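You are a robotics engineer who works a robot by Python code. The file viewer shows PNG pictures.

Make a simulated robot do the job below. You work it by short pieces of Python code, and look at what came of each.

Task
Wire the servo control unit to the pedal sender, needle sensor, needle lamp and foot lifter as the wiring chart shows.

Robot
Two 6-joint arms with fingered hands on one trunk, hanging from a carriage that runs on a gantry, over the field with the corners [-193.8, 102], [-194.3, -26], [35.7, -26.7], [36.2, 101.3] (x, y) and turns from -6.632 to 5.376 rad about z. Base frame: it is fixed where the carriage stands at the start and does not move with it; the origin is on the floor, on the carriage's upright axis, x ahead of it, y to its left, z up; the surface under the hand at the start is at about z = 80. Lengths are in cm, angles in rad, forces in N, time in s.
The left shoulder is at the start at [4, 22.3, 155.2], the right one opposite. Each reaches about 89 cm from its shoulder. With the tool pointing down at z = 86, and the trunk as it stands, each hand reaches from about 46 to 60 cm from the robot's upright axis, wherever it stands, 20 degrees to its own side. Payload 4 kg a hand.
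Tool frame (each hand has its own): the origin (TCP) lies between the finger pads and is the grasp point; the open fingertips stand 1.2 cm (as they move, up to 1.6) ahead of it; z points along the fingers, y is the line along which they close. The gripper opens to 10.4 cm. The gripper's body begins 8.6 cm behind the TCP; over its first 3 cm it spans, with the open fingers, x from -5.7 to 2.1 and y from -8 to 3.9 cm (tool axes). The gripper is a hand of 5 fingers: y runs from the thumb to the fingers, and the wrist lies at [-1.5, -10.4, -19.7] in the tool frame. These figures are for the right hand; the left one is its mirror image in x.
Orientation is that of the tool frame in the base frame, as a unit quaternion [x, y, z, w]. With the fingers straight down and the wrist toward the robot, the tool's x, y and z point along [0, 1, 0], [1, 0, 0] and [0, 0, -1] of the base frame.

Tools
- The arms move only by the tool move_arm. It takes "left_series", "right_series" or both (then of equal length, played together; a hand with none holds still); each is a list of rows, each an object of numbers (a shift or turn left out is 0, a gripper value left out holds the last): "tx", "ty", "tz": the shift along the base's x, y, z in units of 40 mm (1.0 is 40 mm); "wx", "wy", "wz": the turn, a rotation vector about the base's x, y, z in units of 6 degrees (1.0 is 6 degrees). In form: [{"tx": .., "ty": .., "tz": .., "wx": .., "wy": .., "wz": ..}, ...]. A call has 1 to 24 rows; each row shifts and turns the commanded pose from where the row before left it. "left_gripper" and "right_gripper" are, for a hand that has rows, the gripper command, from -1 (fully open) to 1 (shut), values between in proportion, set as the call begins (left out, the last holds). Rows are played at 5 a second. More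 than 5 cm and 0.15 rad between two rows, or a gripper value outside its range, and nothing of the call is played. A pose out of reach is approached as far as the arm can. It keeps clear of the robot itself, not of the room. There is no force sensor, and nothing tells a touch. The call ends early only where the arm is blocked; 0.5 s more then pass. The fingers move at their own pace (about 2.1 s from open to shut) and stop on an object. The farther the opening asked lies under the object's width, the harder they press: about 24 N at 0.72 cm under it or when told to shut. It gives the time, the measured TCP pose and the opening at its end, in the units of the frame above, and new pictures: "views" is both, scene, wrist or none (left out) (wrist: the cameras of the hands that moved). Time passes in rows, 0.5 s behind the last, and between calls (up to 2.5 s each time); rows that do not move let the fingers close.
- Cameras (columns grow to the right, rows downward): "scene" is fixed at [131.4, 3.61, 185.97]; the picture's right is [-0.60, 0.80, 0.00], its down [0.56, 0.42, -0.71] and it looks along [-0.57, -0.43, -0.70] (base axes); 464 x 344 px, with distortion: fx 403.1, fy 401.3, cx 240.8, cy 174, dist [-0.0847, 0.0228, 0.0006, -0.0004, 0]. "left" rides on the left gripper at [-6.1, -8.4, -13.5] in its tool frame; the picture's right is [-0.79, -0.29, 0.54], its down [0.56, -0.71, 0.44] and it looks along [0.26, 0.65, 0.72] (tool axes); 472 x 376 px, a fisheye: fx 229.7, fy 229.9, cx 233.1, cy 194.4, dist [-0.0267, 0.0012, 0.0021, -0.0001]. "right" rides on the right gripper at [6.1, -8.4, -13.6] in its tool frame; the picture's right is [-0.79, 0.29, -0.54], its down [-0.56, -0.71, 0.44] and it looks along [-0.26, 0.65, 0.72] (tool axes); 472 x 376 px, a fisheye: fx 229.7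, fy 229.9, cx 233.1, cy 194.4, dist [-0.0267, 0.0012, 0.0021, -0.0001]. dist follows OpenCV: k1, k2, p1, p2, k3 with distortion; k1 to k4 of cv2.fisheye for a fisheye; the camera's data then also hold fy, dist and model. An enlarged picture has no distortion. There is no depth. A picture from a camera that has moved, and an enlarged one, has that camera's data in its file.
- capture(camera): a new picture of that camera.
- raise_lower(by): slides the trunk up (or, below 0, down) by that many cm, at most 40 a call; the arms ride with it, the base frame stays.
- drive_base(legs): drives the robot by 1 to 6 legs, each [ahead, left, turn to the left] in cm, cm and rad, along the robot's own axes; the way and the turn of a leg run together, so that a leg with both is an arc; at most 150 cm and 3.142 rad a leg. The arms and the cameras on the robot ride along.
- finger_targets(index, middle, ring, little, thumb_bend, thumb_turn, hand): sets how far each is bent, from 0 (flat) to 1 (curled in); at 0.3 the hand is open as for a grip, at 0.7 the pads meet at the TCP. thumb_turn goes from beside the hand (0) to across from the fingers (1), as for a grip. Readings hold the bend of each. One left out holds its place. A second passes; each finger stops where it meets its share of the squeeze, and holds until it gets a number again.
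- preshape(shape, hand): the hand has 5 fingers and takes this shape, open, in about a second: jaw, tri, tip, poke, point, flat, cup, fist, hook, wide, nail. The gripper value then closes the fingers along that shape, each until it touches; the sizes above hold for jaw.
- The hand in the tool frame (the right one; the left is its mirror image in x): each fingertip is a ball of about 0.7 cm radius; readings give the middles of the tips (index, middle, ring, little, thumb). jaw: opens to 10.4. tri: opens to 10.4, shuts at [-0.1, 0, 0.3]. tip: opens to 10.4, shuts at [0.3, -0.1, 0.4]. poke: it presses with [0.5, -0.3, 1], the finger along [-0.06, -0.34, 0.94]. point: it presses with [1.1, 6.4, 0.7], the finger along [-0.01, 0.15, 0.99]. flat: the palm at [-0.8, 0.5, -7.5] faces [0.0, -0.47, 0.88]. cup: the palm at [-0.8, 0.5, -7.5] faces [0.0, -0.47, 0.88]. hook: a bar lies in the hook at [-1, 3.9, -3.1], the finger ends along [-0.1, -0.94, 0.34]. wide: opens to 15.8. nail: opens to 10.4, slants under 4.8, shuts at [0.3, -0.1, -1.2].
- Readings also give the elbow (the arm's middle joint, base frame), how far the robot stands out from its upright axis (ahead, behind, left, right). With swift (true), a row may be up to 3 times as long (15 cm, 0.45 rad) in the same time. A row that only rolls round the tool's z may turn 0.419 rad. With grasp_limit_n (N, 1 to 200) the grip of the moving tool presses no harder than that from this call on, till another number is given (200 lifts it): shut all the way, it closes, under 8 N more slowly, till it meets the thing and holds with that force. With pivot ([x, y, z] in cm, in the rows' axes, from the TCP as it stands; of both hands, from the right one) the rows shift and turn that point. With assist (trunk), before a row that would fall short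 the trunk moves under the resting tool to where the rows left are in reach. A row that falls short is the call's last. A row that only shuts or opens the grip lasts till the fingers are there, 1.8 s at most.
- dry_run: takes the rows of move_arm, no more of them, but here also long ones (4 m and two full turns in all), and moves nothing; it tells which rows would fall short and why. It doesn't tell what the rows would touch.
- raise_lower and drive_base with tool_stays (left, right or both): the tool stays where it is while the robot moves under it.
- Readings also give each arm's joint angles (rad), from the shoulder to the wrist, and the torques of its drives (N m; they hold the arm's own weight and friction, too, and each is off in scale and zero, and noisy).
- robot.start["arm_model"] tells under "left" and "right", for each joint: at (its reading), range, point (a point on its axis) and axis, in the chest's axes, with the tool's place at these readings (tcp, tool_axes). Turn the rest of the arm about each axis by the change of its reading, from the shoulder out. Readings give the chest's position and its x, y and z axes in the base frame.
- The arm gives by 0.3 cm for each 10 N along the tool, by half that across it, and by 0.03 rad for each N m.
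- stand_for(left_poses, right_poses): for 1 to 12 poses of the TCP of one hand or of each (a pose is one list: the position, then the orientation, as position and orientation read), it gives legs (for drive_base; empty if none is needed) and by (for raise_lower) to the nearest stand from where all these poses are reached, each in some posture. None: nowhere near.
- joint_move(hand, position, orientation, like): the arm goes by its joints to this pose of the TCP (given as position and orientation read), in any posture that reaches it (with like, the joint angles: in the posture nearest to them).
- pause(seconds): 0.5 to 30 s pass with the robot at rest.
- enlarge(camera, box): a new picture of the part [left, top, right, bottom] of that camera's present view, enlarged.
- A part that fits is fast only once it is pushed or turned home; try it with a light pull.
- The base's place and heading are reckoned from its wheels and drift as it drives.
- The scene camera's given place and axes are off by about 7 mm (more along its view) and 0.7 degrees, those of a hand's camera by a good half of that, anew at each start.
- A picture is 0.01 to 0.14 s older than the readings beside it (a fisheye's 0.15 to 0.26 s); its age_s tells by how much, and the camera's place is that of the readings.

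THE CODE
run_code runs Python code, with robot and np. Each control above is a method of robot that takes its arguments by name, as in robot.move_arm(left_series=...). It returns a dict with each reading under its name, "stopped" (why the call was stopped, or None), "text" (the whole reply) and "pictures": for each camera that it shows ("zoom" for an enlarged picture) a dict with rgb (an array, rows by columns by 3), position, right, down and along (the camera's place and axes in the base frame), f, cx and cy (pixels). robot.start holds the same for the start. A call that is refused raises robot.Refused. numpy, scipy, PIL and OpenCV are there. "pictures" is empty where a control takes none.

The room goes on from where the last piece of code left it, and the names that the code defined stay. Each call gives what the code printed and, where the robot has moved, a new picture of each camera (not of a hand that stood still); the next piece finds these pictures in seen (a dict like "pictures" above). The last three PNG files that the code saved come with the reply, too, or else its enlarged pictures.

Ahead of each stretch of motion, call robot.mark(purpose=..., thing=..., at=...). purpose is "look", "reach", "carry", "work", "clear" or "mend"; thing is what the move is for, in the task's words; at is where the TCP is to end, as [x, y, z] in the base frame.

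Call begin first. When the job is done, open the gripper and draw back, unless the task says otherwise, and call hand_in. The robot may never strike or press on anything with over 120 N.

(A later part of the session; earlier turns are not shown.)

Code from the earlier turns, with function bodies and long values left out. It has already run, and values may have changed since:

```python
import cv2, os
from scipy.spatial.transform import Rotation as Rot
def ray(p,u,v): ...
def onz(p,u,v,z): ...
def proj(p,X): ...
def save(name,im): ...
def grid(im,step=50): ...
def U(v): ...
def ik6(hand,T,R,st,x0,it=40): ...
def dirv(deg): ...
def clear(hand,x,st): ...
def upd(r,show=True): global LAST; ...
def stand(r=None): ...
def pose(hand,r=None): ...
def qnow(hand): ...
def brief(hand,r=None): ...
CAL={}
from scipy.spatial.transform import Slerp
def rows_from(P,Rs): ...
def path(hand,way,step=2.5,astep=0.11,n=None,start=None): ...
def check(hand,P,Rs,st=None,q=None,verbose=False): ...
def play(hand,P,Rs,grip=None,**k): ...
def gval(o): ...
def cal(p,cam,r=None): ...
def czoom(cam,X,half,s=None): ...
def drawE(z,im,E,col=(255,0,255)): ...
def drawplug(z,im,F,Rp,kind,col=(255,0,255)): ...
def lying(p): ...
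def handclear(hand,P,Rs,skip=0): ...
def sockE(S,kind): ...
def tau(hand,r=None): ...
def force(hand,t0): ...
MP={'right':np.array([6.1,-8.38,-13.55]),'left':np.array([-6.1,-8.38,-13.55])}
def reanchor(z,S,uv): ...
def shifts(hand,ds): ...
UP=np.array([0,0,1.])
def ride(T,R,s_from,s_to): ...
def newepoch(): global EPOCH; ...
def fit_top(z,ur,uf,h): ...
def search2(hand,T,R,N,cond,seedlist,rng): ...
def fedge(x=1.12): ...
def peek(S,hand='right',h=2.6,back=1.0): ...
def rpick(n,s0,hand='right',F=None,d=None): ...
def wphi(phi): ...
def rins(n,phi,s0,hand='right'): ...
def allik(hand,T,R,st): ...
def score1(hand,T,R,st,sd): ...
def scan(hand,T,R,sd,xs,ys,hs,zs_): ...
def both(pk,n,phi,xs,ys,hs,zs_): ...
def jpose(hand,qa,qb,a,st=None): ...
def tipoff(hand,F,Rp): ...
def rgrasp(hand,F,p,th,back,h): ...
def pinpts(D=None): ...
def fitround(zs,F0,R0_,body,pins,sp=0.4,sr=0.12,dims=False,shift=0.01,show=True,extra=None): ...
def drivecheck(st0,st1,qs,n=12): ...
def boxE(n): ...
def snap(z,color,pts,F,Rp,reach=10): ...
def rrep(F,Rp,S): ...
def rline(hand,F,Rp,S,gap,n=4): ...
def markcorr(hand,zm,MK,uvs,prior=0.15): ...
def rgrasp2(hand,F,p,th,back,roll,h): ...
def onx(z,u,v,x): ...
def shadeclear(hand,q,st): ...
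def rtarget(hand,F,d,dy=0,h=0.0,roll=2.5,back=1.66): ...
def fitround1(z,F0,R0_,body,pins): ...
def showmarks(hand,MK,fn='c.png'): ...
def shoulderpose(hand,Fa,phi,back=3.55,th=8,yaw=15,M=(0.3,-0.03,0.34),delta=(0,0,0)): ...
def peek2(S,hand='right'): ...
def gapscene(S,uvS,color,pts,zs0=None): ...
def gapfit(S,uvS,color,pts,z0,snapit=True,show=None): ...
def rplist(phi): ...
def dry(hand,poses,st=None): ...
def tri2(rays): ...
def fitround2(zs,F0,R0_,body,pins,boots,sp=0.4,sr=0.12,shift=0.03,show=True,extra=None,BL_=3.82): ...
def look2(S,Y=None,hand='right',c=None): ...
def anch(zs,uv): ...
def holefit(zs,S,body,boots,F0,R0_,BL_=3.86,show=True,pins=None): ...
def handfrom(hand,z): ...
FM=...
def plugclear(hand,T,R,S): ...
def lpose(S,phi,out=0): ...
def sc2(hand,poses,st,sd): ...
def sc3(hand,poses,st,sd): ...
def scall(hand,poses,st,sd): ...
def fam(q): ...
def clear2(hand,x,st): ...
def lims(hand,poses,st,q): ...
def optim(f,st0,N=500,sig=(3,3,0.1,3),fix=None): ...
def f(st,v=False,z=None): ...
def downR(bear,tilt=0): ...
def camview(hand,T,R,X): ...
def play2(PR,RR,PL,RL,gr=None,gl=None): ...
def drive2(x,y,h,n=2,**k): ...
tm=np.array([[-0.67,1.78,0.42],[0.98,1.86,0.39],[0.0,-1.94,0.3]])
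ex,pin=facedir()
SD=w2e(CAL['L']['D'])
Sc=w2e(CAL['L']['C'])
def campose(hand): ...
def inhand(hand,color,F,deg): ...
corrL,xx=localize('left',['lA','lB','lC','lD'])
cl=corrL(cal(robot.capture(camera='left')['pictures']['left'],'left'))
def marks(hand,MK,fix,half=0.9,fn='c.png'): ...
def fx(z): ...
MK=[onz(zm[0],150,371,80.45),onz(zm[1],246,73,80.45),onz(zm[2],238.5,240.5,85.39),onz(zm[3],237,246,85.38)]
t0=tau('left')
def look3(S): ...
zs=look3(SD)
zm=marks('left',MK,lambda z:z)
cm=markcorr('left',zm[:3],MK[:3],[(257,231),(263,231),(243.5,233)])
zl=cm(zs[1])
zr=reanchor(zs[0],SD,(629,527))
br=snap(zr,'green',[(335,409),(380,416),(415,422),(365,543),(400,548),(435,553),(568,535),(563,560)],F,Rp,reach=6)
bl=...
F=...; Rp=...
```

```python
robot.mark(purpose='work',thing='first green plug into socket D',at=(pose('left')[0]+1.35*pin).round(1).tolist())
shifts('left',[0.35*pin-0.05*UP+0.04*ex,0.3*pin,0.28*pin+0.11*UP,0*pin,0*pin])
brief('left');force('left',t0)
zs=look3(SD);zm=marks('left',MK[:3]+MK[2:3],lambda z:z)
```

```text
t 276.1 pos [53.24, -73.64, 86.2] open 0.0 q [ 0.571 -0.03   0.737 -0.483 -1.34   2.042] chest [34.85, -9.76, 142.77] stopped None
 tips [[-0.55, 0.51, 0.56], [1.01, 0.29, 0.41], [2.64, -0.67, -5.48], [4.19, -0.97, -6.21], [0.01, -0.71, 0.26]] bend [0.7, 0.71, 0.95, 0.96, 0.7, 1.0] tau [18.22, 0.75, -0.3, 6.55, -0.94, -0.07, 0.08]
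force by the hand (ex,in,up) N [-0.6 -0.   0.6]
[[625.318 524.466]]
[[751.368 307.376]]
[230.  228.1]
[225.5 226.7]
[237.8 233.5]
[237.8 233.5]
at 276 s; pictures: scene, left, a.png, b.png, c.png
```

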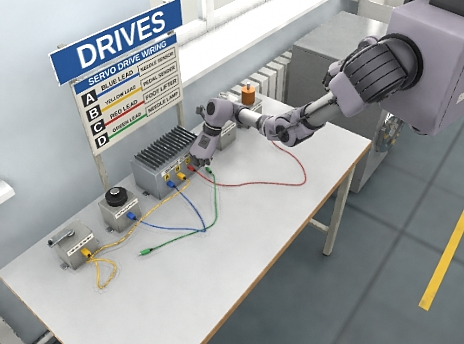

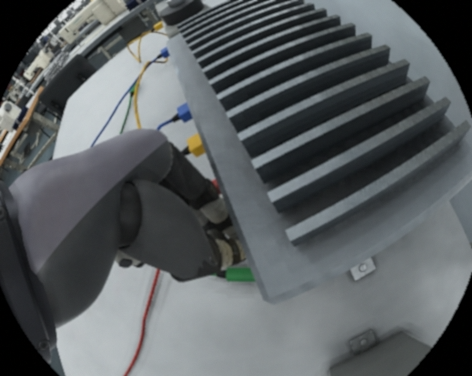

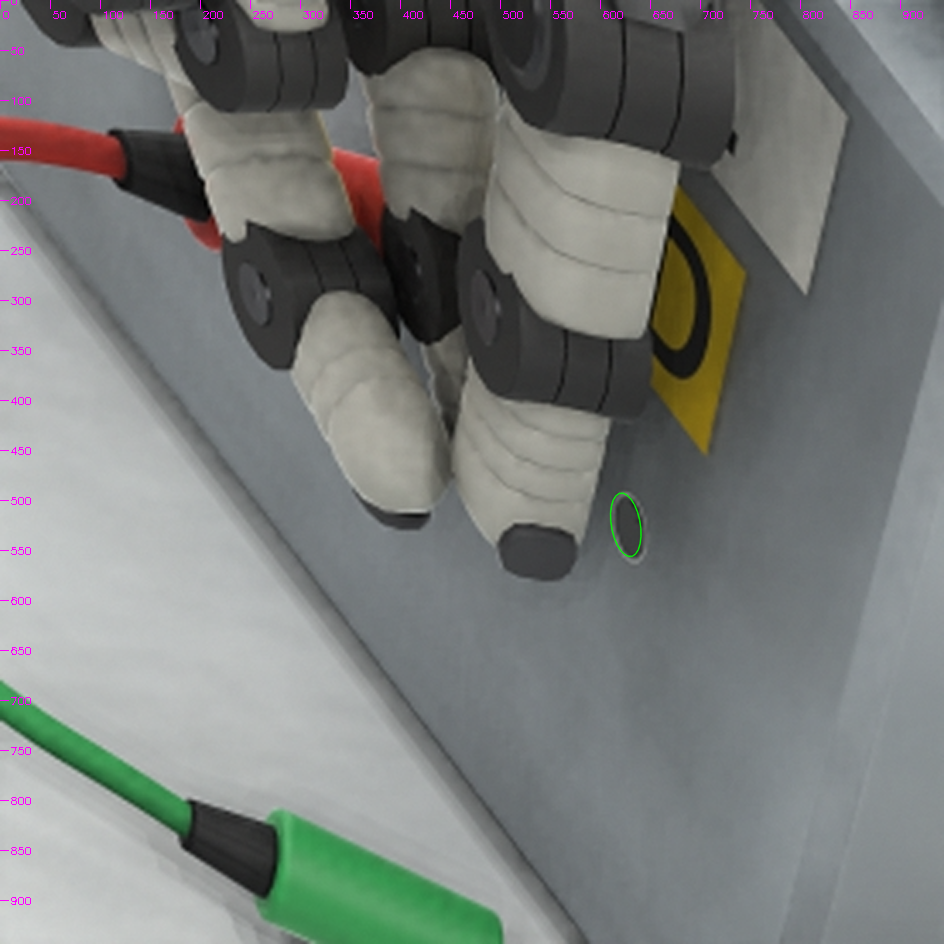

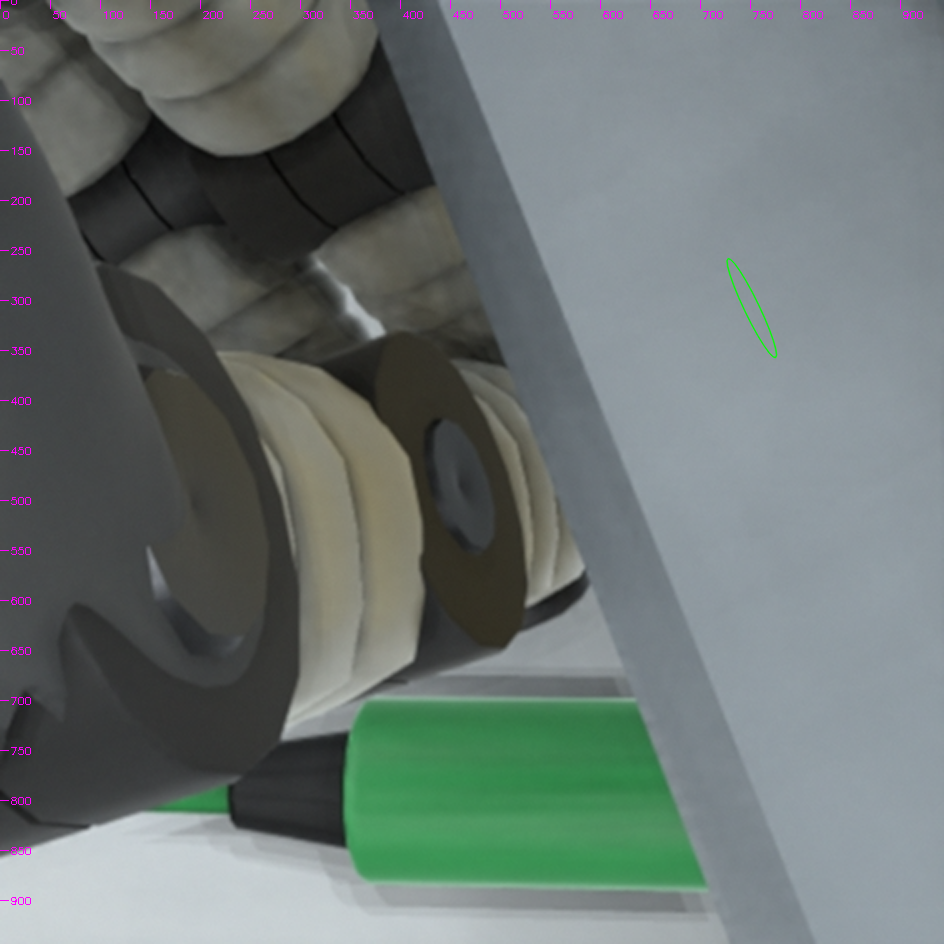

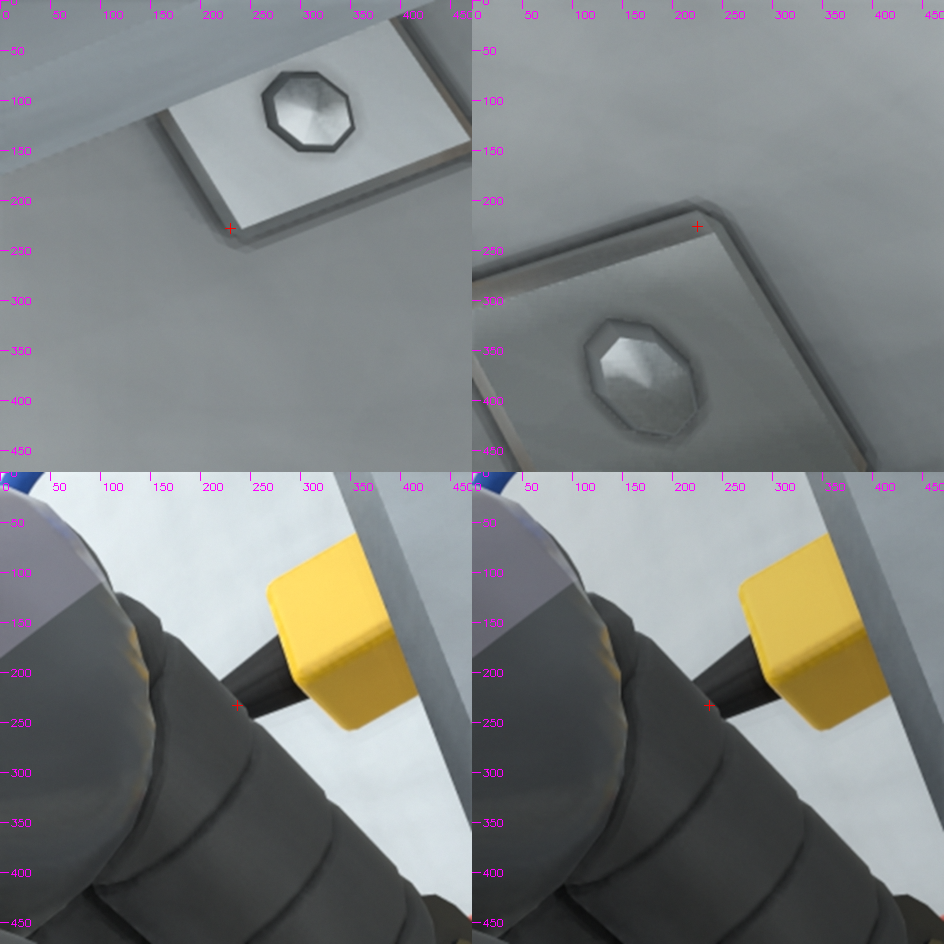

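```python
T,R=pose('left');print('had been in hand',R.T@(F-zl['position'])+MP['left']+CAL['C']['left'][0],R.T@Rp[:,0])
cm=markcorr('left',zm[:2],MK[:2],[(242,229),(243,233)])
X0=np.array([51.8,-73.3,80.8])
zr_=czoom('right',X0,3.2,2);dR=zr['position']-cal(robot.capture(camera='right')['pictures']['right'],'right')['position']
zr0=reanchor(zs[0],SD,(629,527));zr_['position']=zr0['position'];zl_=cm(czoom('left',X0,3.2,2));zs_=czoom('scene',X0,3.2,2)
for z,fn in zip((zr_,zl_,zs_),'abc'):save(fn+'.png',grid(z['rgb']))
```

```text
had been in hand [-1.4   -0.442  0.892] [-0.989 -0.031  0.144]
marks [ 0.04  0.07 -0.07] [ 0.02 -0.03 -0.02] [0.003 0.005]
at 276 s; pictures: a.png, b.png, c.png
```

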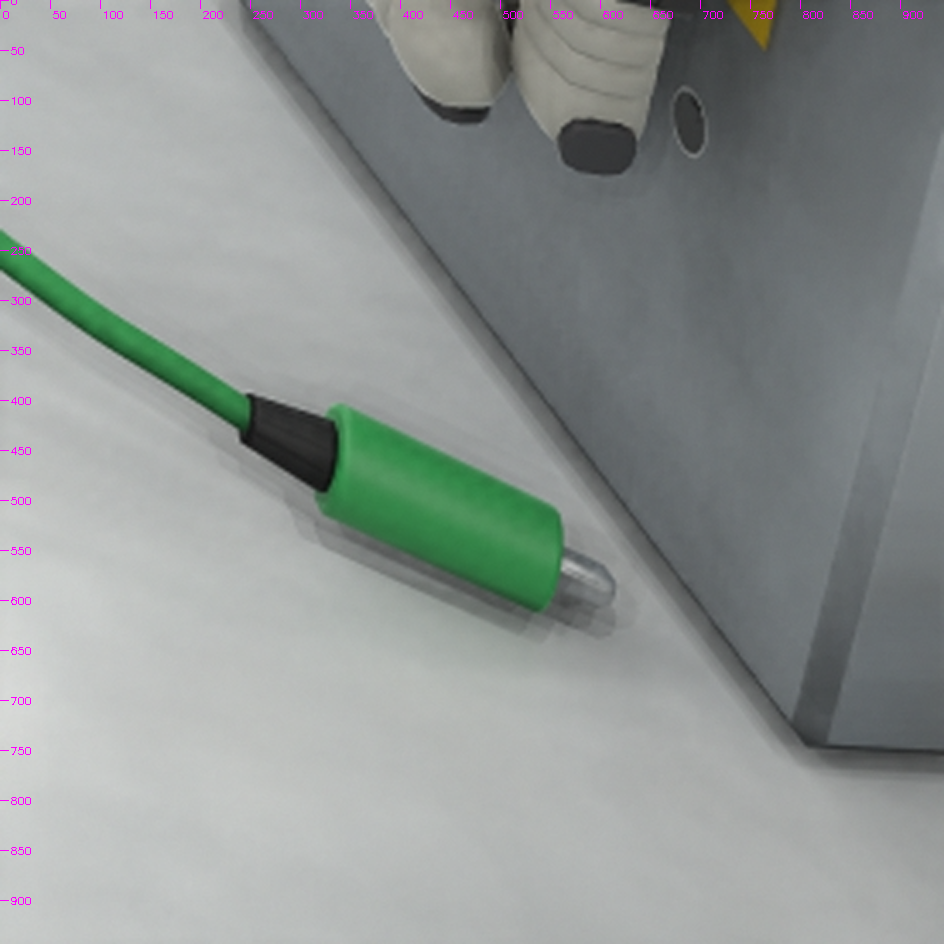

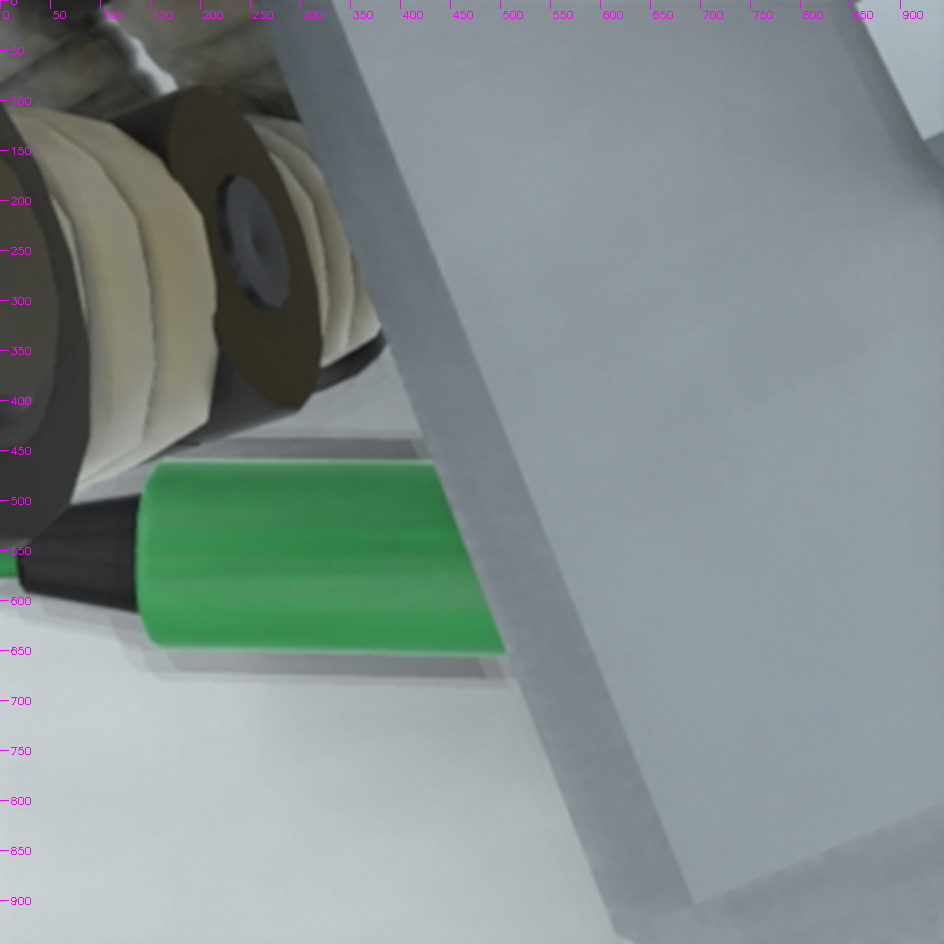

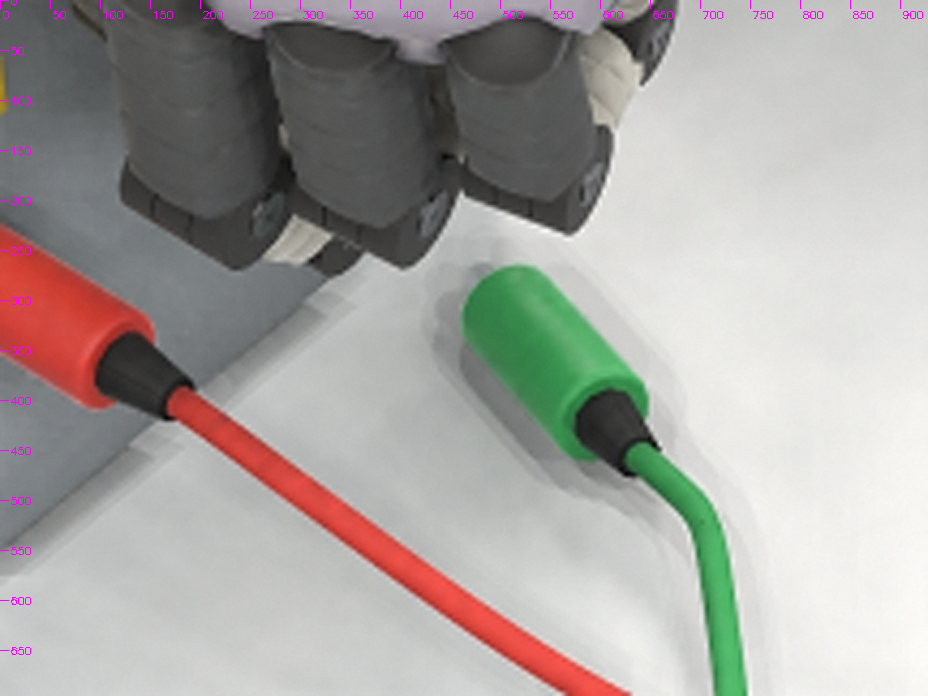

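```python
F0=np.array([50.9,-74.0,80.79]);R0_=lying(dirv(-114))
bR=snap(zr_,'green',[(370,417),(450,456),(530,495),(345,525),(430,565),(510,601),(562,535),(552,596),(322,455)][:8],F0,R0_,reach=8)
bL=snap(zl_,'green',[(180,461),(300,461),(410,462),(180,648),(330,651),(480,654),(146,474),(144,630)],F0,R0_,reach=8)
bS=snap(zs_,'green',[(465,310),(485,275),(520,265),(570,296),(620,353),(490,372),(545,435)],F0,R0_,reach=8)
G,Rg_=fitround2([zr_,zl_,zs_],F0,R0_,[bR,bL,bS],[[(585,552),(614,585),(605,605)],[],[]],[(244,418),None,(644,462)],BL_=3.85,sp=1,sr=0.2,shift=0.04)
dg=np.degrees(np.arctan2(Rg_[1,0],Rg_[0,0]));print(dg,'pitch',np.degrees(np.arcsin(Rg_[2,0])),(G-SD)@np.c_[ex,pin,UP])
```

```text
F [ 50.828 -73.398  80.658] axis [-0.377 -0.918 -0.126] sd [0.03 0.03 0.03] [0.4 0.3] res [ 0  0  0  0  0  0  0  0  1 -2  1 -1  0  0  1  0  0  0  1  0  0  0  1  0  0  0  1  1 -1 -1] boot 3.84 shift [ 0.02  0.01 -0.03 -0.02 -0.    0.01]
-112.30919699599521 pitch -7.263797829498261 [-1.949 -2.383 -4.778]
at 276 s; pictures: f0.png, f1.png, f2.png
```

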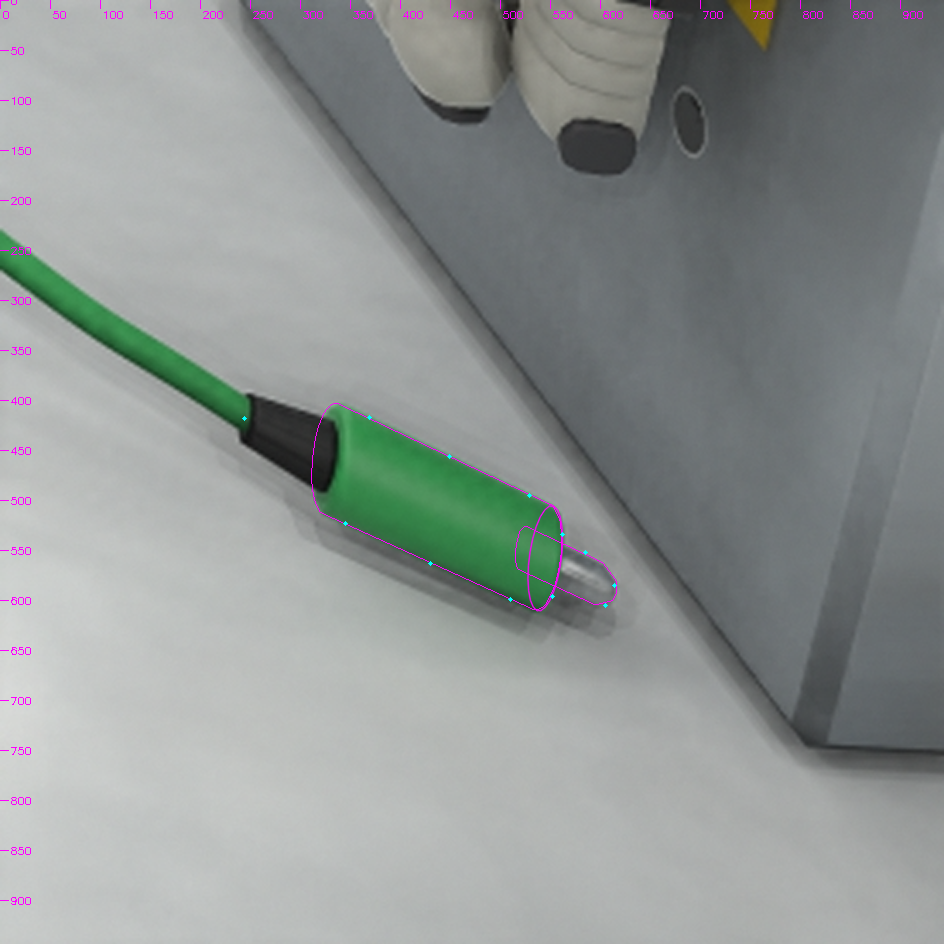

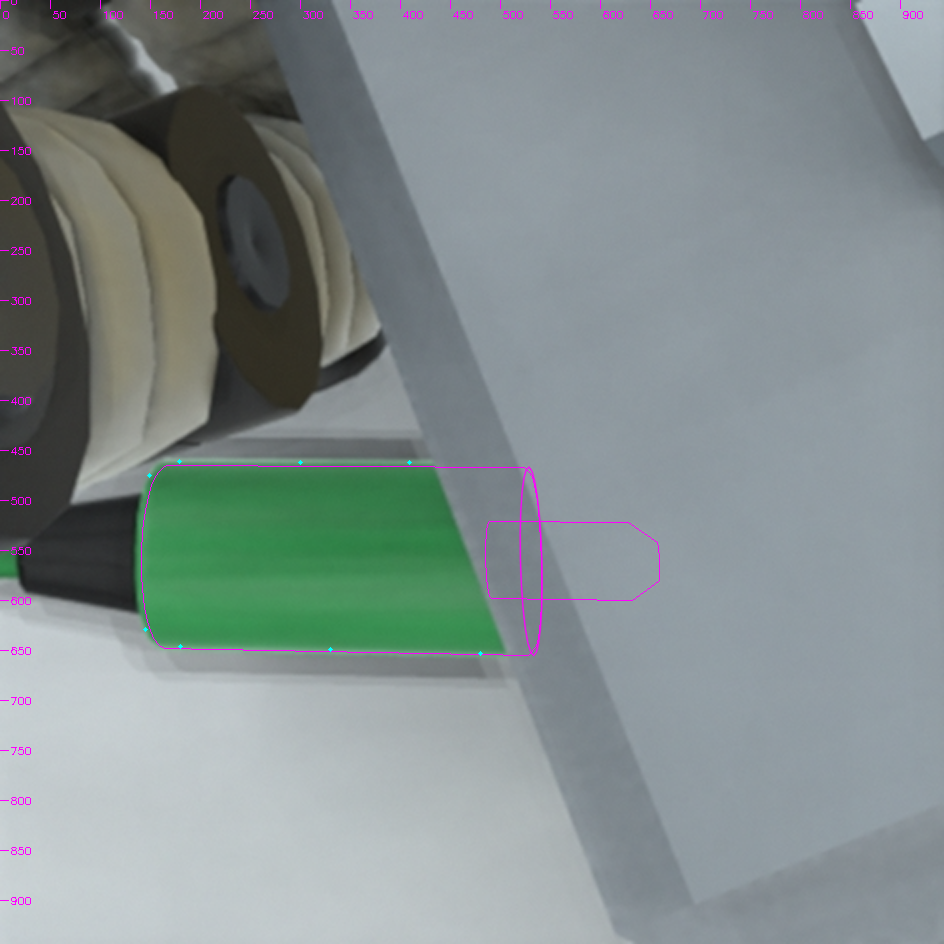

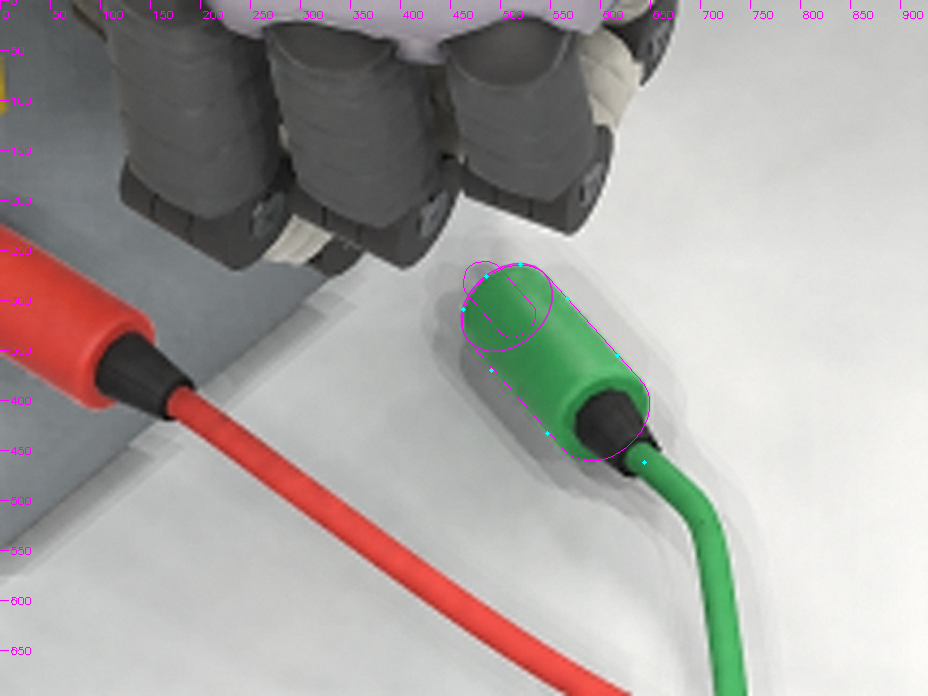

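```python
Gt=G.copy();Gt[2]=CAL['tz']+0.65
def ltarget(F,d,th,dy=0,h=0.0,roll=2.5,back=1.66,hand='left'):
    return rgrasp2(hand,F-dirv(d)*back+dirv(d+dy)*back,dirv(d+dy),np.radians(th),back,roll,h)
for th,dy in((4,0),(5,2),(6,3)):
    Tg,Rg=ltarget(Gt,dg,th,dy);q,s=ik6('left',Tg,Rg,stand(),qnow('left'))
    X=Tg+(FM[:,:3]*[-1,1,1])@Rg.T
    print(th,dy,Tg,q.round(2),round(s,1),'shade',shadeclear('left',q,stand()),clear('left',q,stand()),handclear('left',[Tg],[Rg]),'fingers to face',round(float((X[:,1]-FM[:,3]-SD[1]).min()),2),'red',plugclear('left',Tg,Rg,Sc))
Tg,Rg=ltarget(Gt,dg,5,2);T,R=pose('left')
Rm=Slerp([0,1],Rot.from_matrix([R,Rg]))(0.35).as_matrix()
P,Rs=path('left',[(np.array([52.3,-72.0,85.4]),Rm),(Tg+2.4*UP+[0,0.1,0],Rg),(Tg+0.5*UP,Rg)],step=1.5,astep=0.09);check('left',P,Rs)
q=qnow('left')
for T_,R_,h in zip(P,Rs,handclear('left',P,Rs)):
    q,s=ik6('left',T_,R_,stand(),q);X=T_+(FM[:,:3]*[-1,1,1])@R_.T;print(T_.round(1),q.round(2),h,shadeclear('left',q,stand())[0],plugclear('left',T_,R_,Sc)[0],round(float((X[:,1]-FM[:,3]-SD[1]).min()),2))
print(robot.dry_run(left_series=rows_from(P,Rs))['text'][:200])
```

```text
4 0 [ 51.419 -71.914  81.264] [ 0.55 -0.1   0.47 -0.9  -1.08  1.96] 4.4 shade (3.8, 16) (np.float64(2.3071978710568013), 'shade', np.int64(16)) [(1.0, 'ctl', 0)] fingers to face 0.62 red (1.39, 8)
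5 2 [ 51.423 -71.909  81.28 ] [ 0.55 -0.1   0.47 -0.9  -1.09  2.  ] 4.3 shade (3.7, 16) (np.float64(2.2295885966987923), 'shade', np.int64(16)) [(1.2, 'ctl', 0)] fingers to face 0.81 red (1.43, 8)
6 3 [ 51.426 -71.903  81.297] [ 0.54 -0.1   0.48 -0.9  -1.09  2.02] 4.4 shade (3.8, 16) (np.float64(2.3510193670369555), 'shade', np.int64(16)) [(1.3, 'ctl', 0)] fingers to face 0.96 red (1.46, 8)
rows 8 margin 0.29 sv 4.8 clear 1.0 shade max dq 0.09 end q [ 0.537 -0.101  0.511 -0.89  -1.107  1.976]
[ 53.2 -73.6  86.2] [ 0.57 -0.03  0.75 -0.48 -1.34  2.04] (0.8, 'ctl', 7) 2.8 0.49 0.69
[ 52.9 -72.9  85.9] [ 0.54 -0.04  0.78 -0.53 -1.34  2.01] (1.4, 'ctl', 7) 2.8 0.71 1.23
[ 52.5 -72.2  85.6] [ 0.51 -0.06  0.8  -0.59 -1.33  1.98] (1.9, 'ctl', 0) 3.0 0.94 1.7
[ 52.1 -72.   85.2] [ 0.5  -0.08  0.78 -0.65 -1.3   1.95] (1.9, 'ctl', 0) 3.2 1.18 1.62
[ 51.8 -71.9  84.8] [ 0.49 -0.09  0.74 -0.72 -1.26  1.93] (1.7, 'ctl', 0) 3.6 1.37 1.39
[ 51.5 -71.8  84.4] [ 0.49 -0.1   0.71 -0.79 -1.22  1.9 ] (1.5, 'ctl', 0) 3.6 1.55 1.16
[ 51.4 -71.8  83.8] [ 0.49 -0.11  0.67 -0.85 -1.18  1.89] (1.3, 'ctl', 0) 3.2 1.57 0.94
[ 51.4 -71.8  82.8] [ 0.51 -0.11  0.6  -0.87 -1.15  1.93] (1.2, 'ctl', 0) 3.6 1.62 0.88
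[ 51.4 -71.9  81.8] [ 0.54 -0.1   0.51 -0.89 -1.11  1.98] (1.2, 'ctl', 0) 3.7 1.41 0.81
every row is in reach
left fingertips at the last pose, as now bent (base frame): [[51.7, -72.7, 81.4], [52.2, -71.2, 81.3], [51.7, -68.8, 87.0], [52.0, -67.1, 87.5], [50.9, -71.8, 81.4]]
at 276 s; pictures: scene
```

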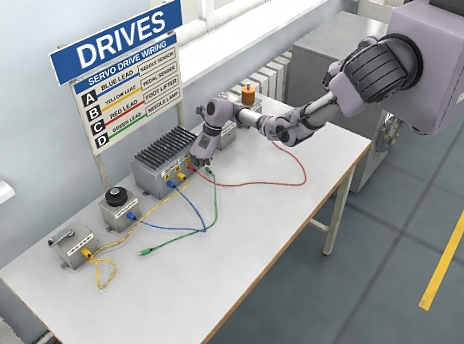

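```python
robot.mark(purpose='mend',thing='first green plug (pick it up again)',at=Tg.round(1).tolist())
P=np.r_[P,P[-1:],P[-1:],P[-1:]];Rs=np.r_[Rs,Rs[-1:],Rs[-1:],Rs[-1:]]
play('left',P,Rs,grip=gval(2.2));brief('left');t0=tau('left')
def inhand2(hand,z,F,Rp):
    R=campose(hand)[1];h=R.T@(F-z['position'])+MP[hand]+CAL['C'][hand][0];print('in hand',h.round(2),(R.T@Rp[:,0]).round(3));return h
Xc=G-1.4*Rg_[:,0]
zs=[czoom('right',Xc,2.8,2),czoom('left',Xc,2.8,2)];zs[0]['position']=zs[0]['position']+(zr0['position']-zr0['position'])
for z,fn in zip(zs,'ab'):
    im=z['rgb'].copy();drawplug(z,im,G,Rg_,'round');save(fn+'.png',grid(im))
zm=marks('left',MK[:2],lambda z:z)
```

```text
t 278.5 pos [51.44, -71.93, 81.67] open 2.27 q [ 0.546 -0.099  0.485 -0.895 -1.1    1.988] chest [34.85, -9.76, 142.77] stopped None
 tips [[-0.69, 1.83, 0.4], [0.96, 1.75, 0.43], [2.64, -0.67, -5.48], [4.19, -0.97, -6.21], [0.01, -1.89, 0.31]] bend [0.62, 0.62, 0.95, 0.96, 0.61, 1.0] tau [16.99, -0.72, -0.07, 6.21, -0.77, -0.18, 0.11]
[228.4 235. ]
[216.4 228. ]
at 279 s; pictures: scene, left, a.png, b.png, c.png
```

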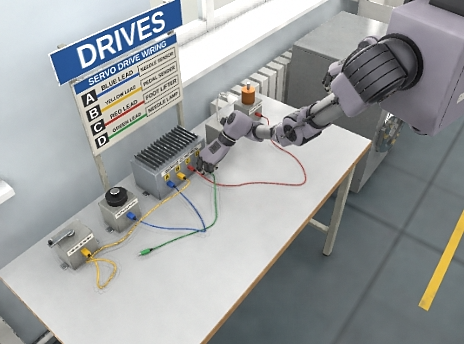

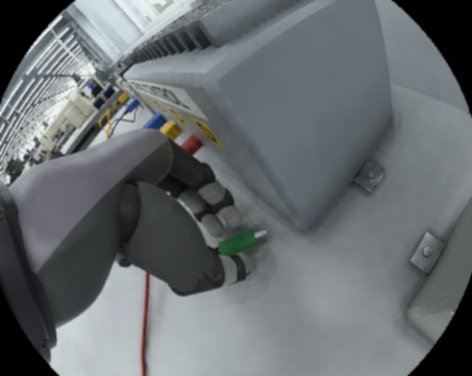

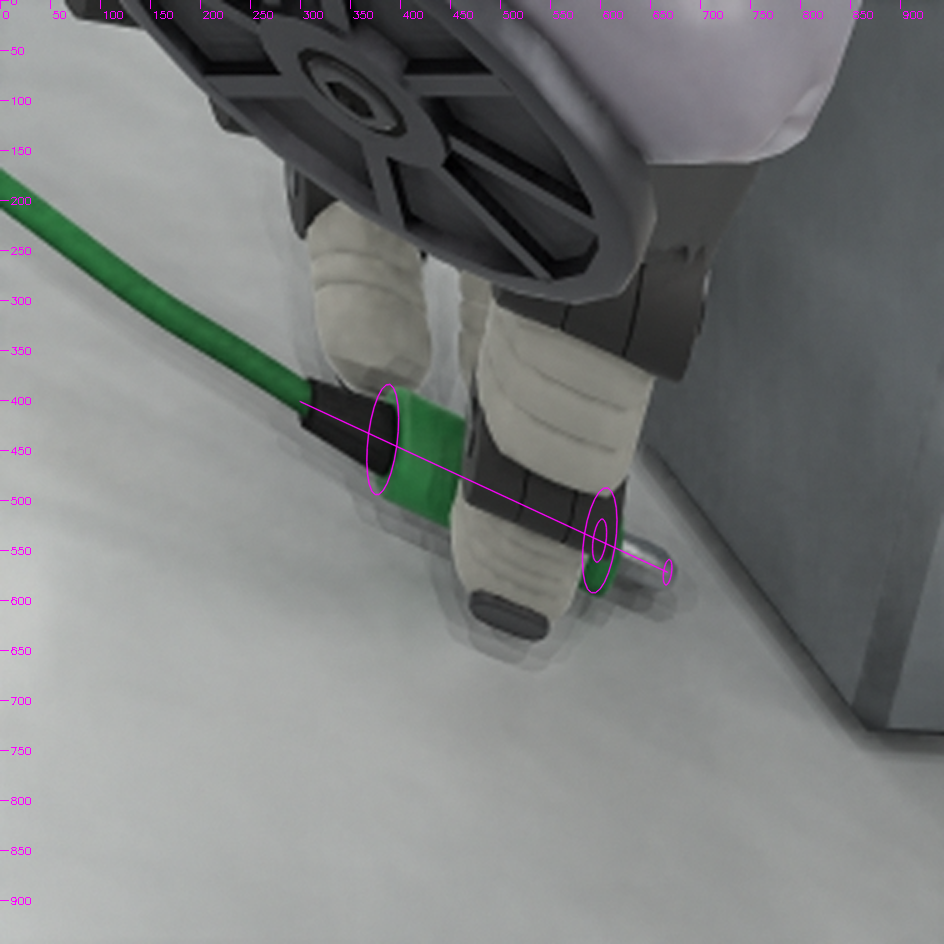

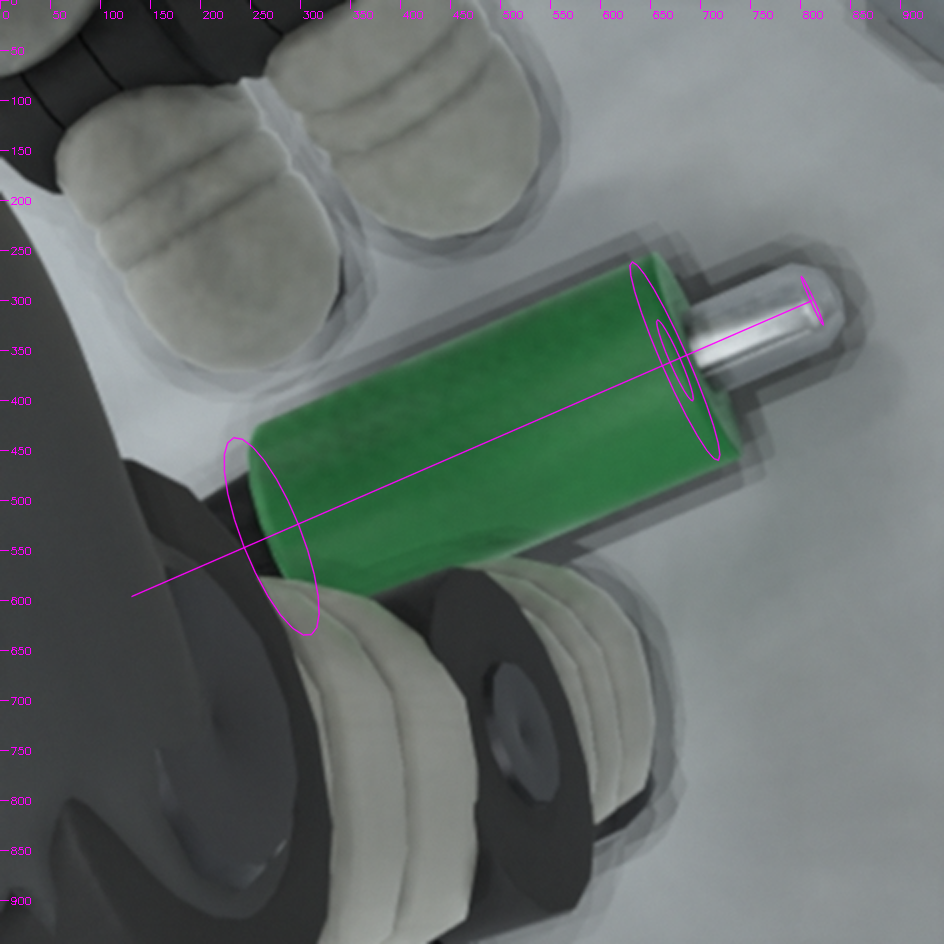

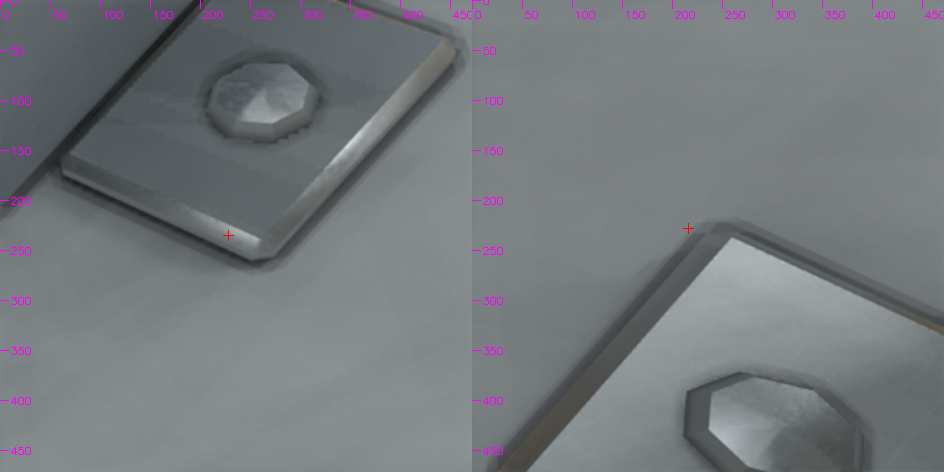

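```python
cm=markcorr('left',zm[:2]+[zs[1]],MK[:2]+[G],[(261,239),(260,237),(697,356)]);zl=cm(zs[1])
h=inhand2('left',zl,G,Rg_);Rc_=campose('left')[1];Tt=zl['position']-Rc_@(MP['left']+CAL['C']['left'][0]);print(Tt,pose('left')[0])
W=Tt+tm@Rc_.T;a_=Rg_[:,0];sv_=U(np.cross(UP,a_));print('tips: along, side, over axis',((W-G)@np.c_[a_,sv_,np.cross(a_,sv_)]).round(2),'over table',(W[:,2]-CAL['tz']).round(2))
```

```text
marks [ 0.14  0.11 -0.04] [-0.1   0.05  0.24] [0.024 0.001 0.023]
in hand [-1.55 -0.41  1.04] [-0.978 -0.039  0.207]
[ 51.74  -71.995  81.585] [ 51.44 -71.93  81.67]
tips: along, side, over axis [[-1.07  2.13  0.52]
 [-2.7   2.16  0.2 ]
 [-1.61 -1.61  0.34]] over table [1.16 1.06 1.05]
at 279 s; pictures: none, as the robot has not moved
```

```python
d=-0.27*sv_+0.12*dirv(dg)-0.45*UP
shifts('left',[d*0.55,d*0.45,0*d,0*d,0*d]);brief('left');force('left',t0)
zs=[czoom('right',Xc,2.8,2),czoom('left',Xc,2.8,2)]
for z,fn in zip(zs,'ab'):
    im=z['rgb'].copy();drawplug(z,im,G,Rg_,'round');save(fn+'.png',grid(im))
zm=marks('left',MK[:2],lambda z:z)
```

```text
t 279.6 pos [51.33, -72.06, 81.31] open 2.28 q [ 0.567 -0.103  0.433 -0.909 -1.082  2.018] chest [34.85, -9.76, 142.77] stopped None
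 tips [[-0.69, 1.83, 0.4], [0.96, 1.75, 0.43], [2.64, -0.67, -5.48], [4.19, -0.97, -6.21], [0.01, -1.89, 0.31]] bend [0.62, 0.62, 0.95, 0.96, 0.61, 1.0] tau [17.58, -0.68, -0.14, 5.62, -0.78, -0.19, 0.12]
force by the hand (ex,in,up) N [-0.   0.5 -0.2]
[231.8 239.5]
[208.9 226. ]
at 280 s; pictures: scene, left, a.png, b.png, c.png
```

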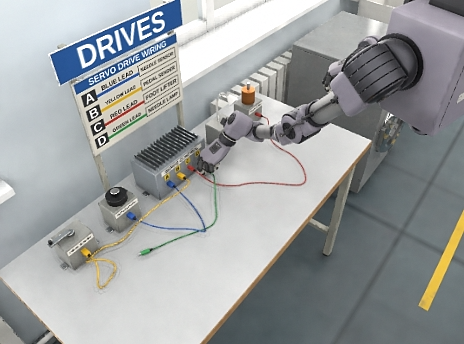

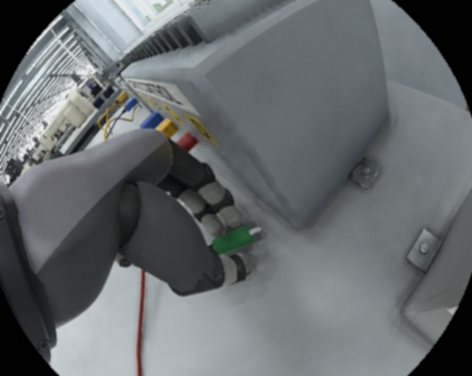

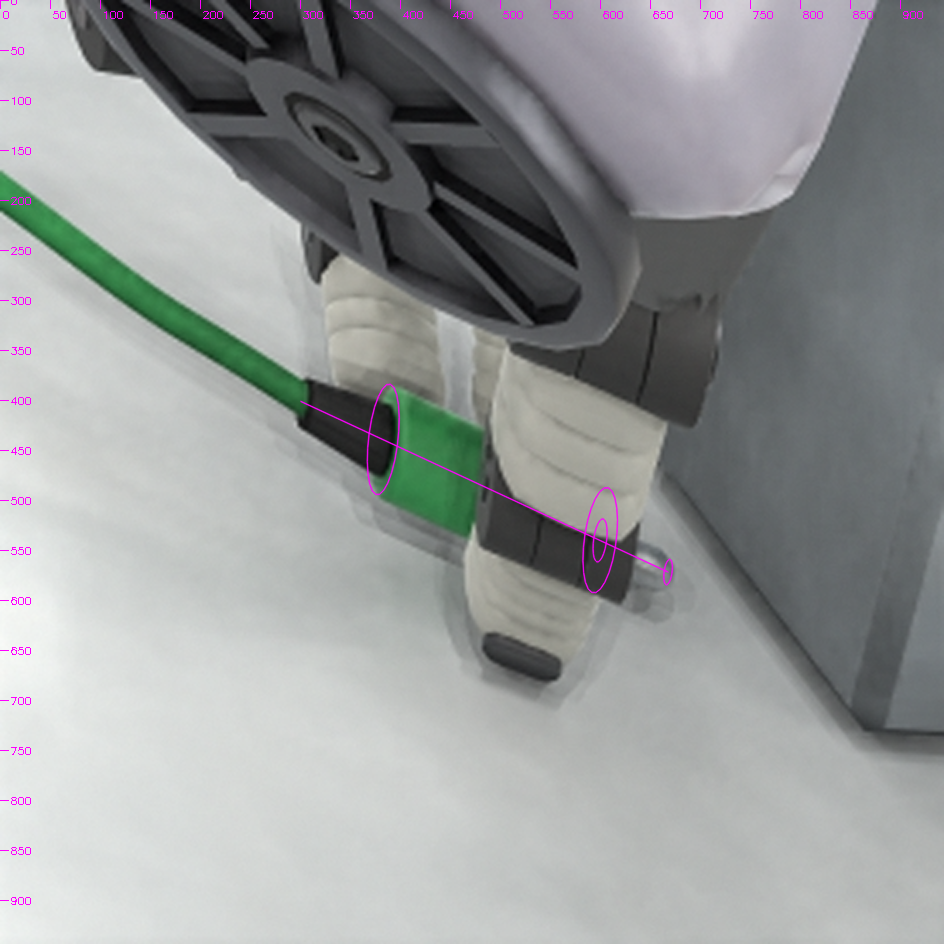

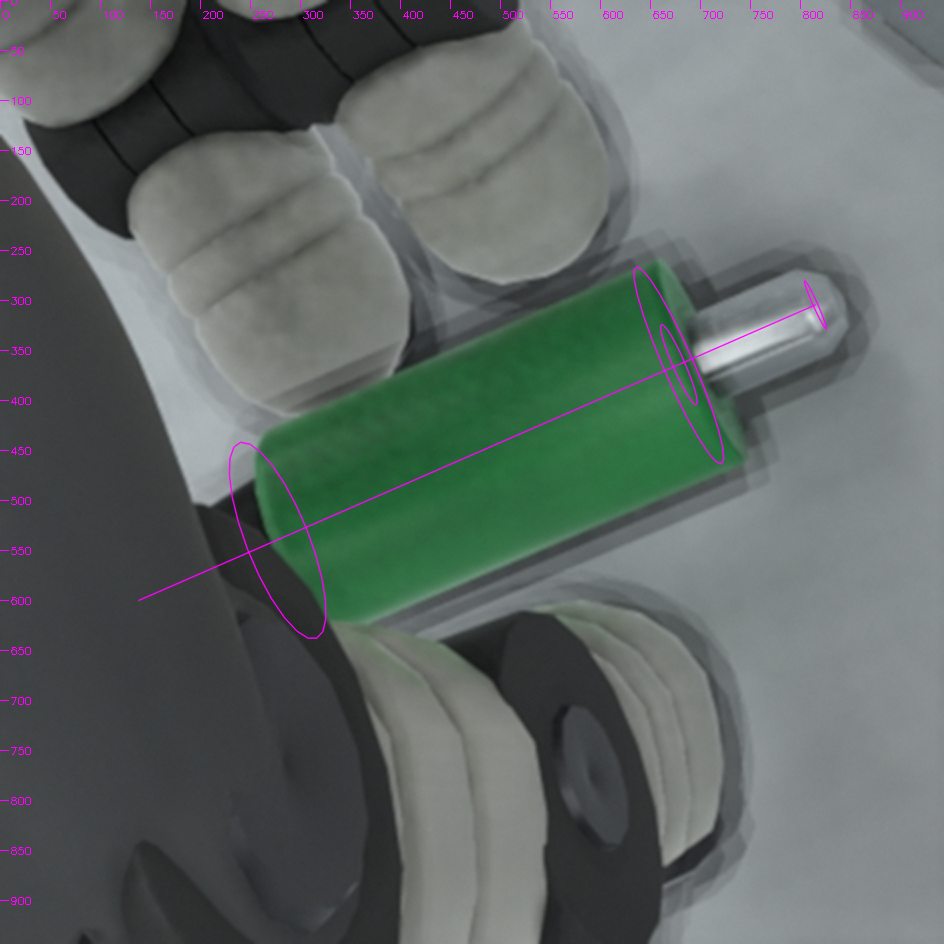

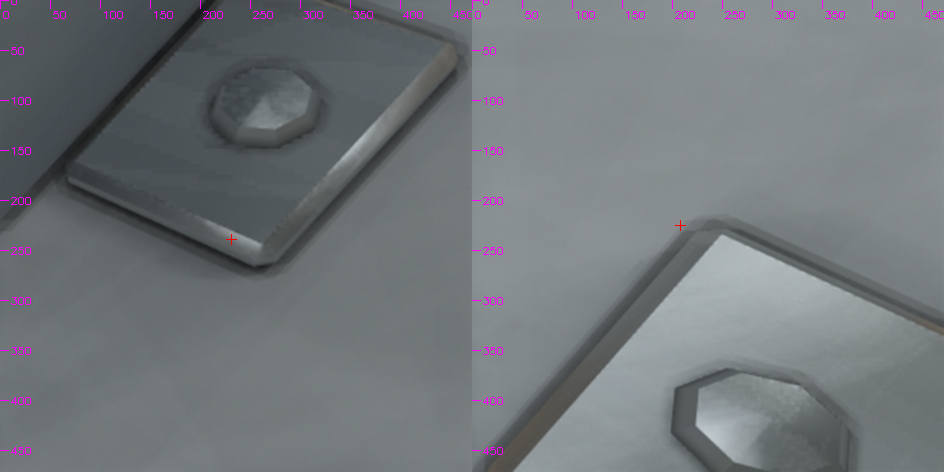

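```python
cm=markcorr('left',zm[:2]+[zs[1]],MK[:2]+[G],[(263,243),(251,234),(702,361)]);zl=cm(zs[1])
h=inhand2('left',zl,G,Rg_);Rc_=campose('left')[1];Tt=zl['position']-Rc_@(MP['left']+CAL['C']['left'][0]);print(Tt,pose('left')[0])
W=Tt+tm@Rc_.T;print('tips: along, side, over axis',((W-G)@np.c_[a_,sv_,np.cross(a_,sv_)]).round(2),'over table',(W[:,2]-CAL['tz']).round(2))
for X,uv in zip(tm,((505,180),(302,318),(582,730))):
    o,d=ray(zl,*uv);o=Rc_.T@(o-Tt);d=Rc_.T@d;print(X,(o+d*((X-o)@d)).round(2))
```

```text
marks [ 0.14  0.11 -0.02] [-0.09  0.05  0.2 ] [0.02  0.001 0.019]
in hand [-1.39 -0.14  0.7 ] [-0.978 -0.041  0.207]
[ 51.43  -72.087  81.244] [ 51.33 -72.06  81.31]
tips: along, side, over axis [[-0.83  1.88  0.2 ]
 [-2.46  1.9  -0.11]
 [-1.36 -1.86  0.03]] over table [0.82 0.72 0.71]
[-0.67  1.78  0.42] [-0.65  1.69  0.48]
[0.98 1.86 0.39] [1.08 1.66 0.48]
[ 0.   -1.94  0.3 ] [-0.02 -1.98  0.33]
at 280 s; pictures: none, as the robot has not moved
```

```python
shifts('left',[-0.09*dirv(dg)-0.14*UP])
upd(robot.move_arm(left_series=[{}],left_gripper=1.0,grasp_limit_n=8))
upd(robot.pause(seconds=0.5))
brief('left');force('left',t0)
zs=[czoom('right',Xc,2.8,2),czoom('left',Xc,2.8,2)]
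for z,fn in zip(zs,'ab'):
    im=z['rgb'].copy();drawplug(z,im,G,Rg_,'round');save(fn+'.png',grid(im))
zm=marks('left',MK[:2],lambda z:z)
```

```text
t 281.4 pos [51.19, -72.0, 81.13] open 0.99 q [ 0.565 -0.103  0.436 -0.908 -1.082  2.018] chest [34.84, -9.77, 142.76] stopped None
 tips [[-0.66, 1.04, 0.43], [1.02, 1.02, 0.4], [2.54, -0.74, -5.75], [4.22, -1.03, -6.48], [0.07, -1.41, 0.35]] bend [0.68, 0.68, 0.97, 0.98, 0.65, 1.0] tau [15.64, 0.43, -0.13, 4.91, -0.57, -0.23, 0.1]
force by the hand (ex,in,up) N [ 1.6  1.  -3.7]
[225.2 237.7]
[216.3 227.3]
at 281 s; pictures: scene, left, a.png, b.png, c.png
```

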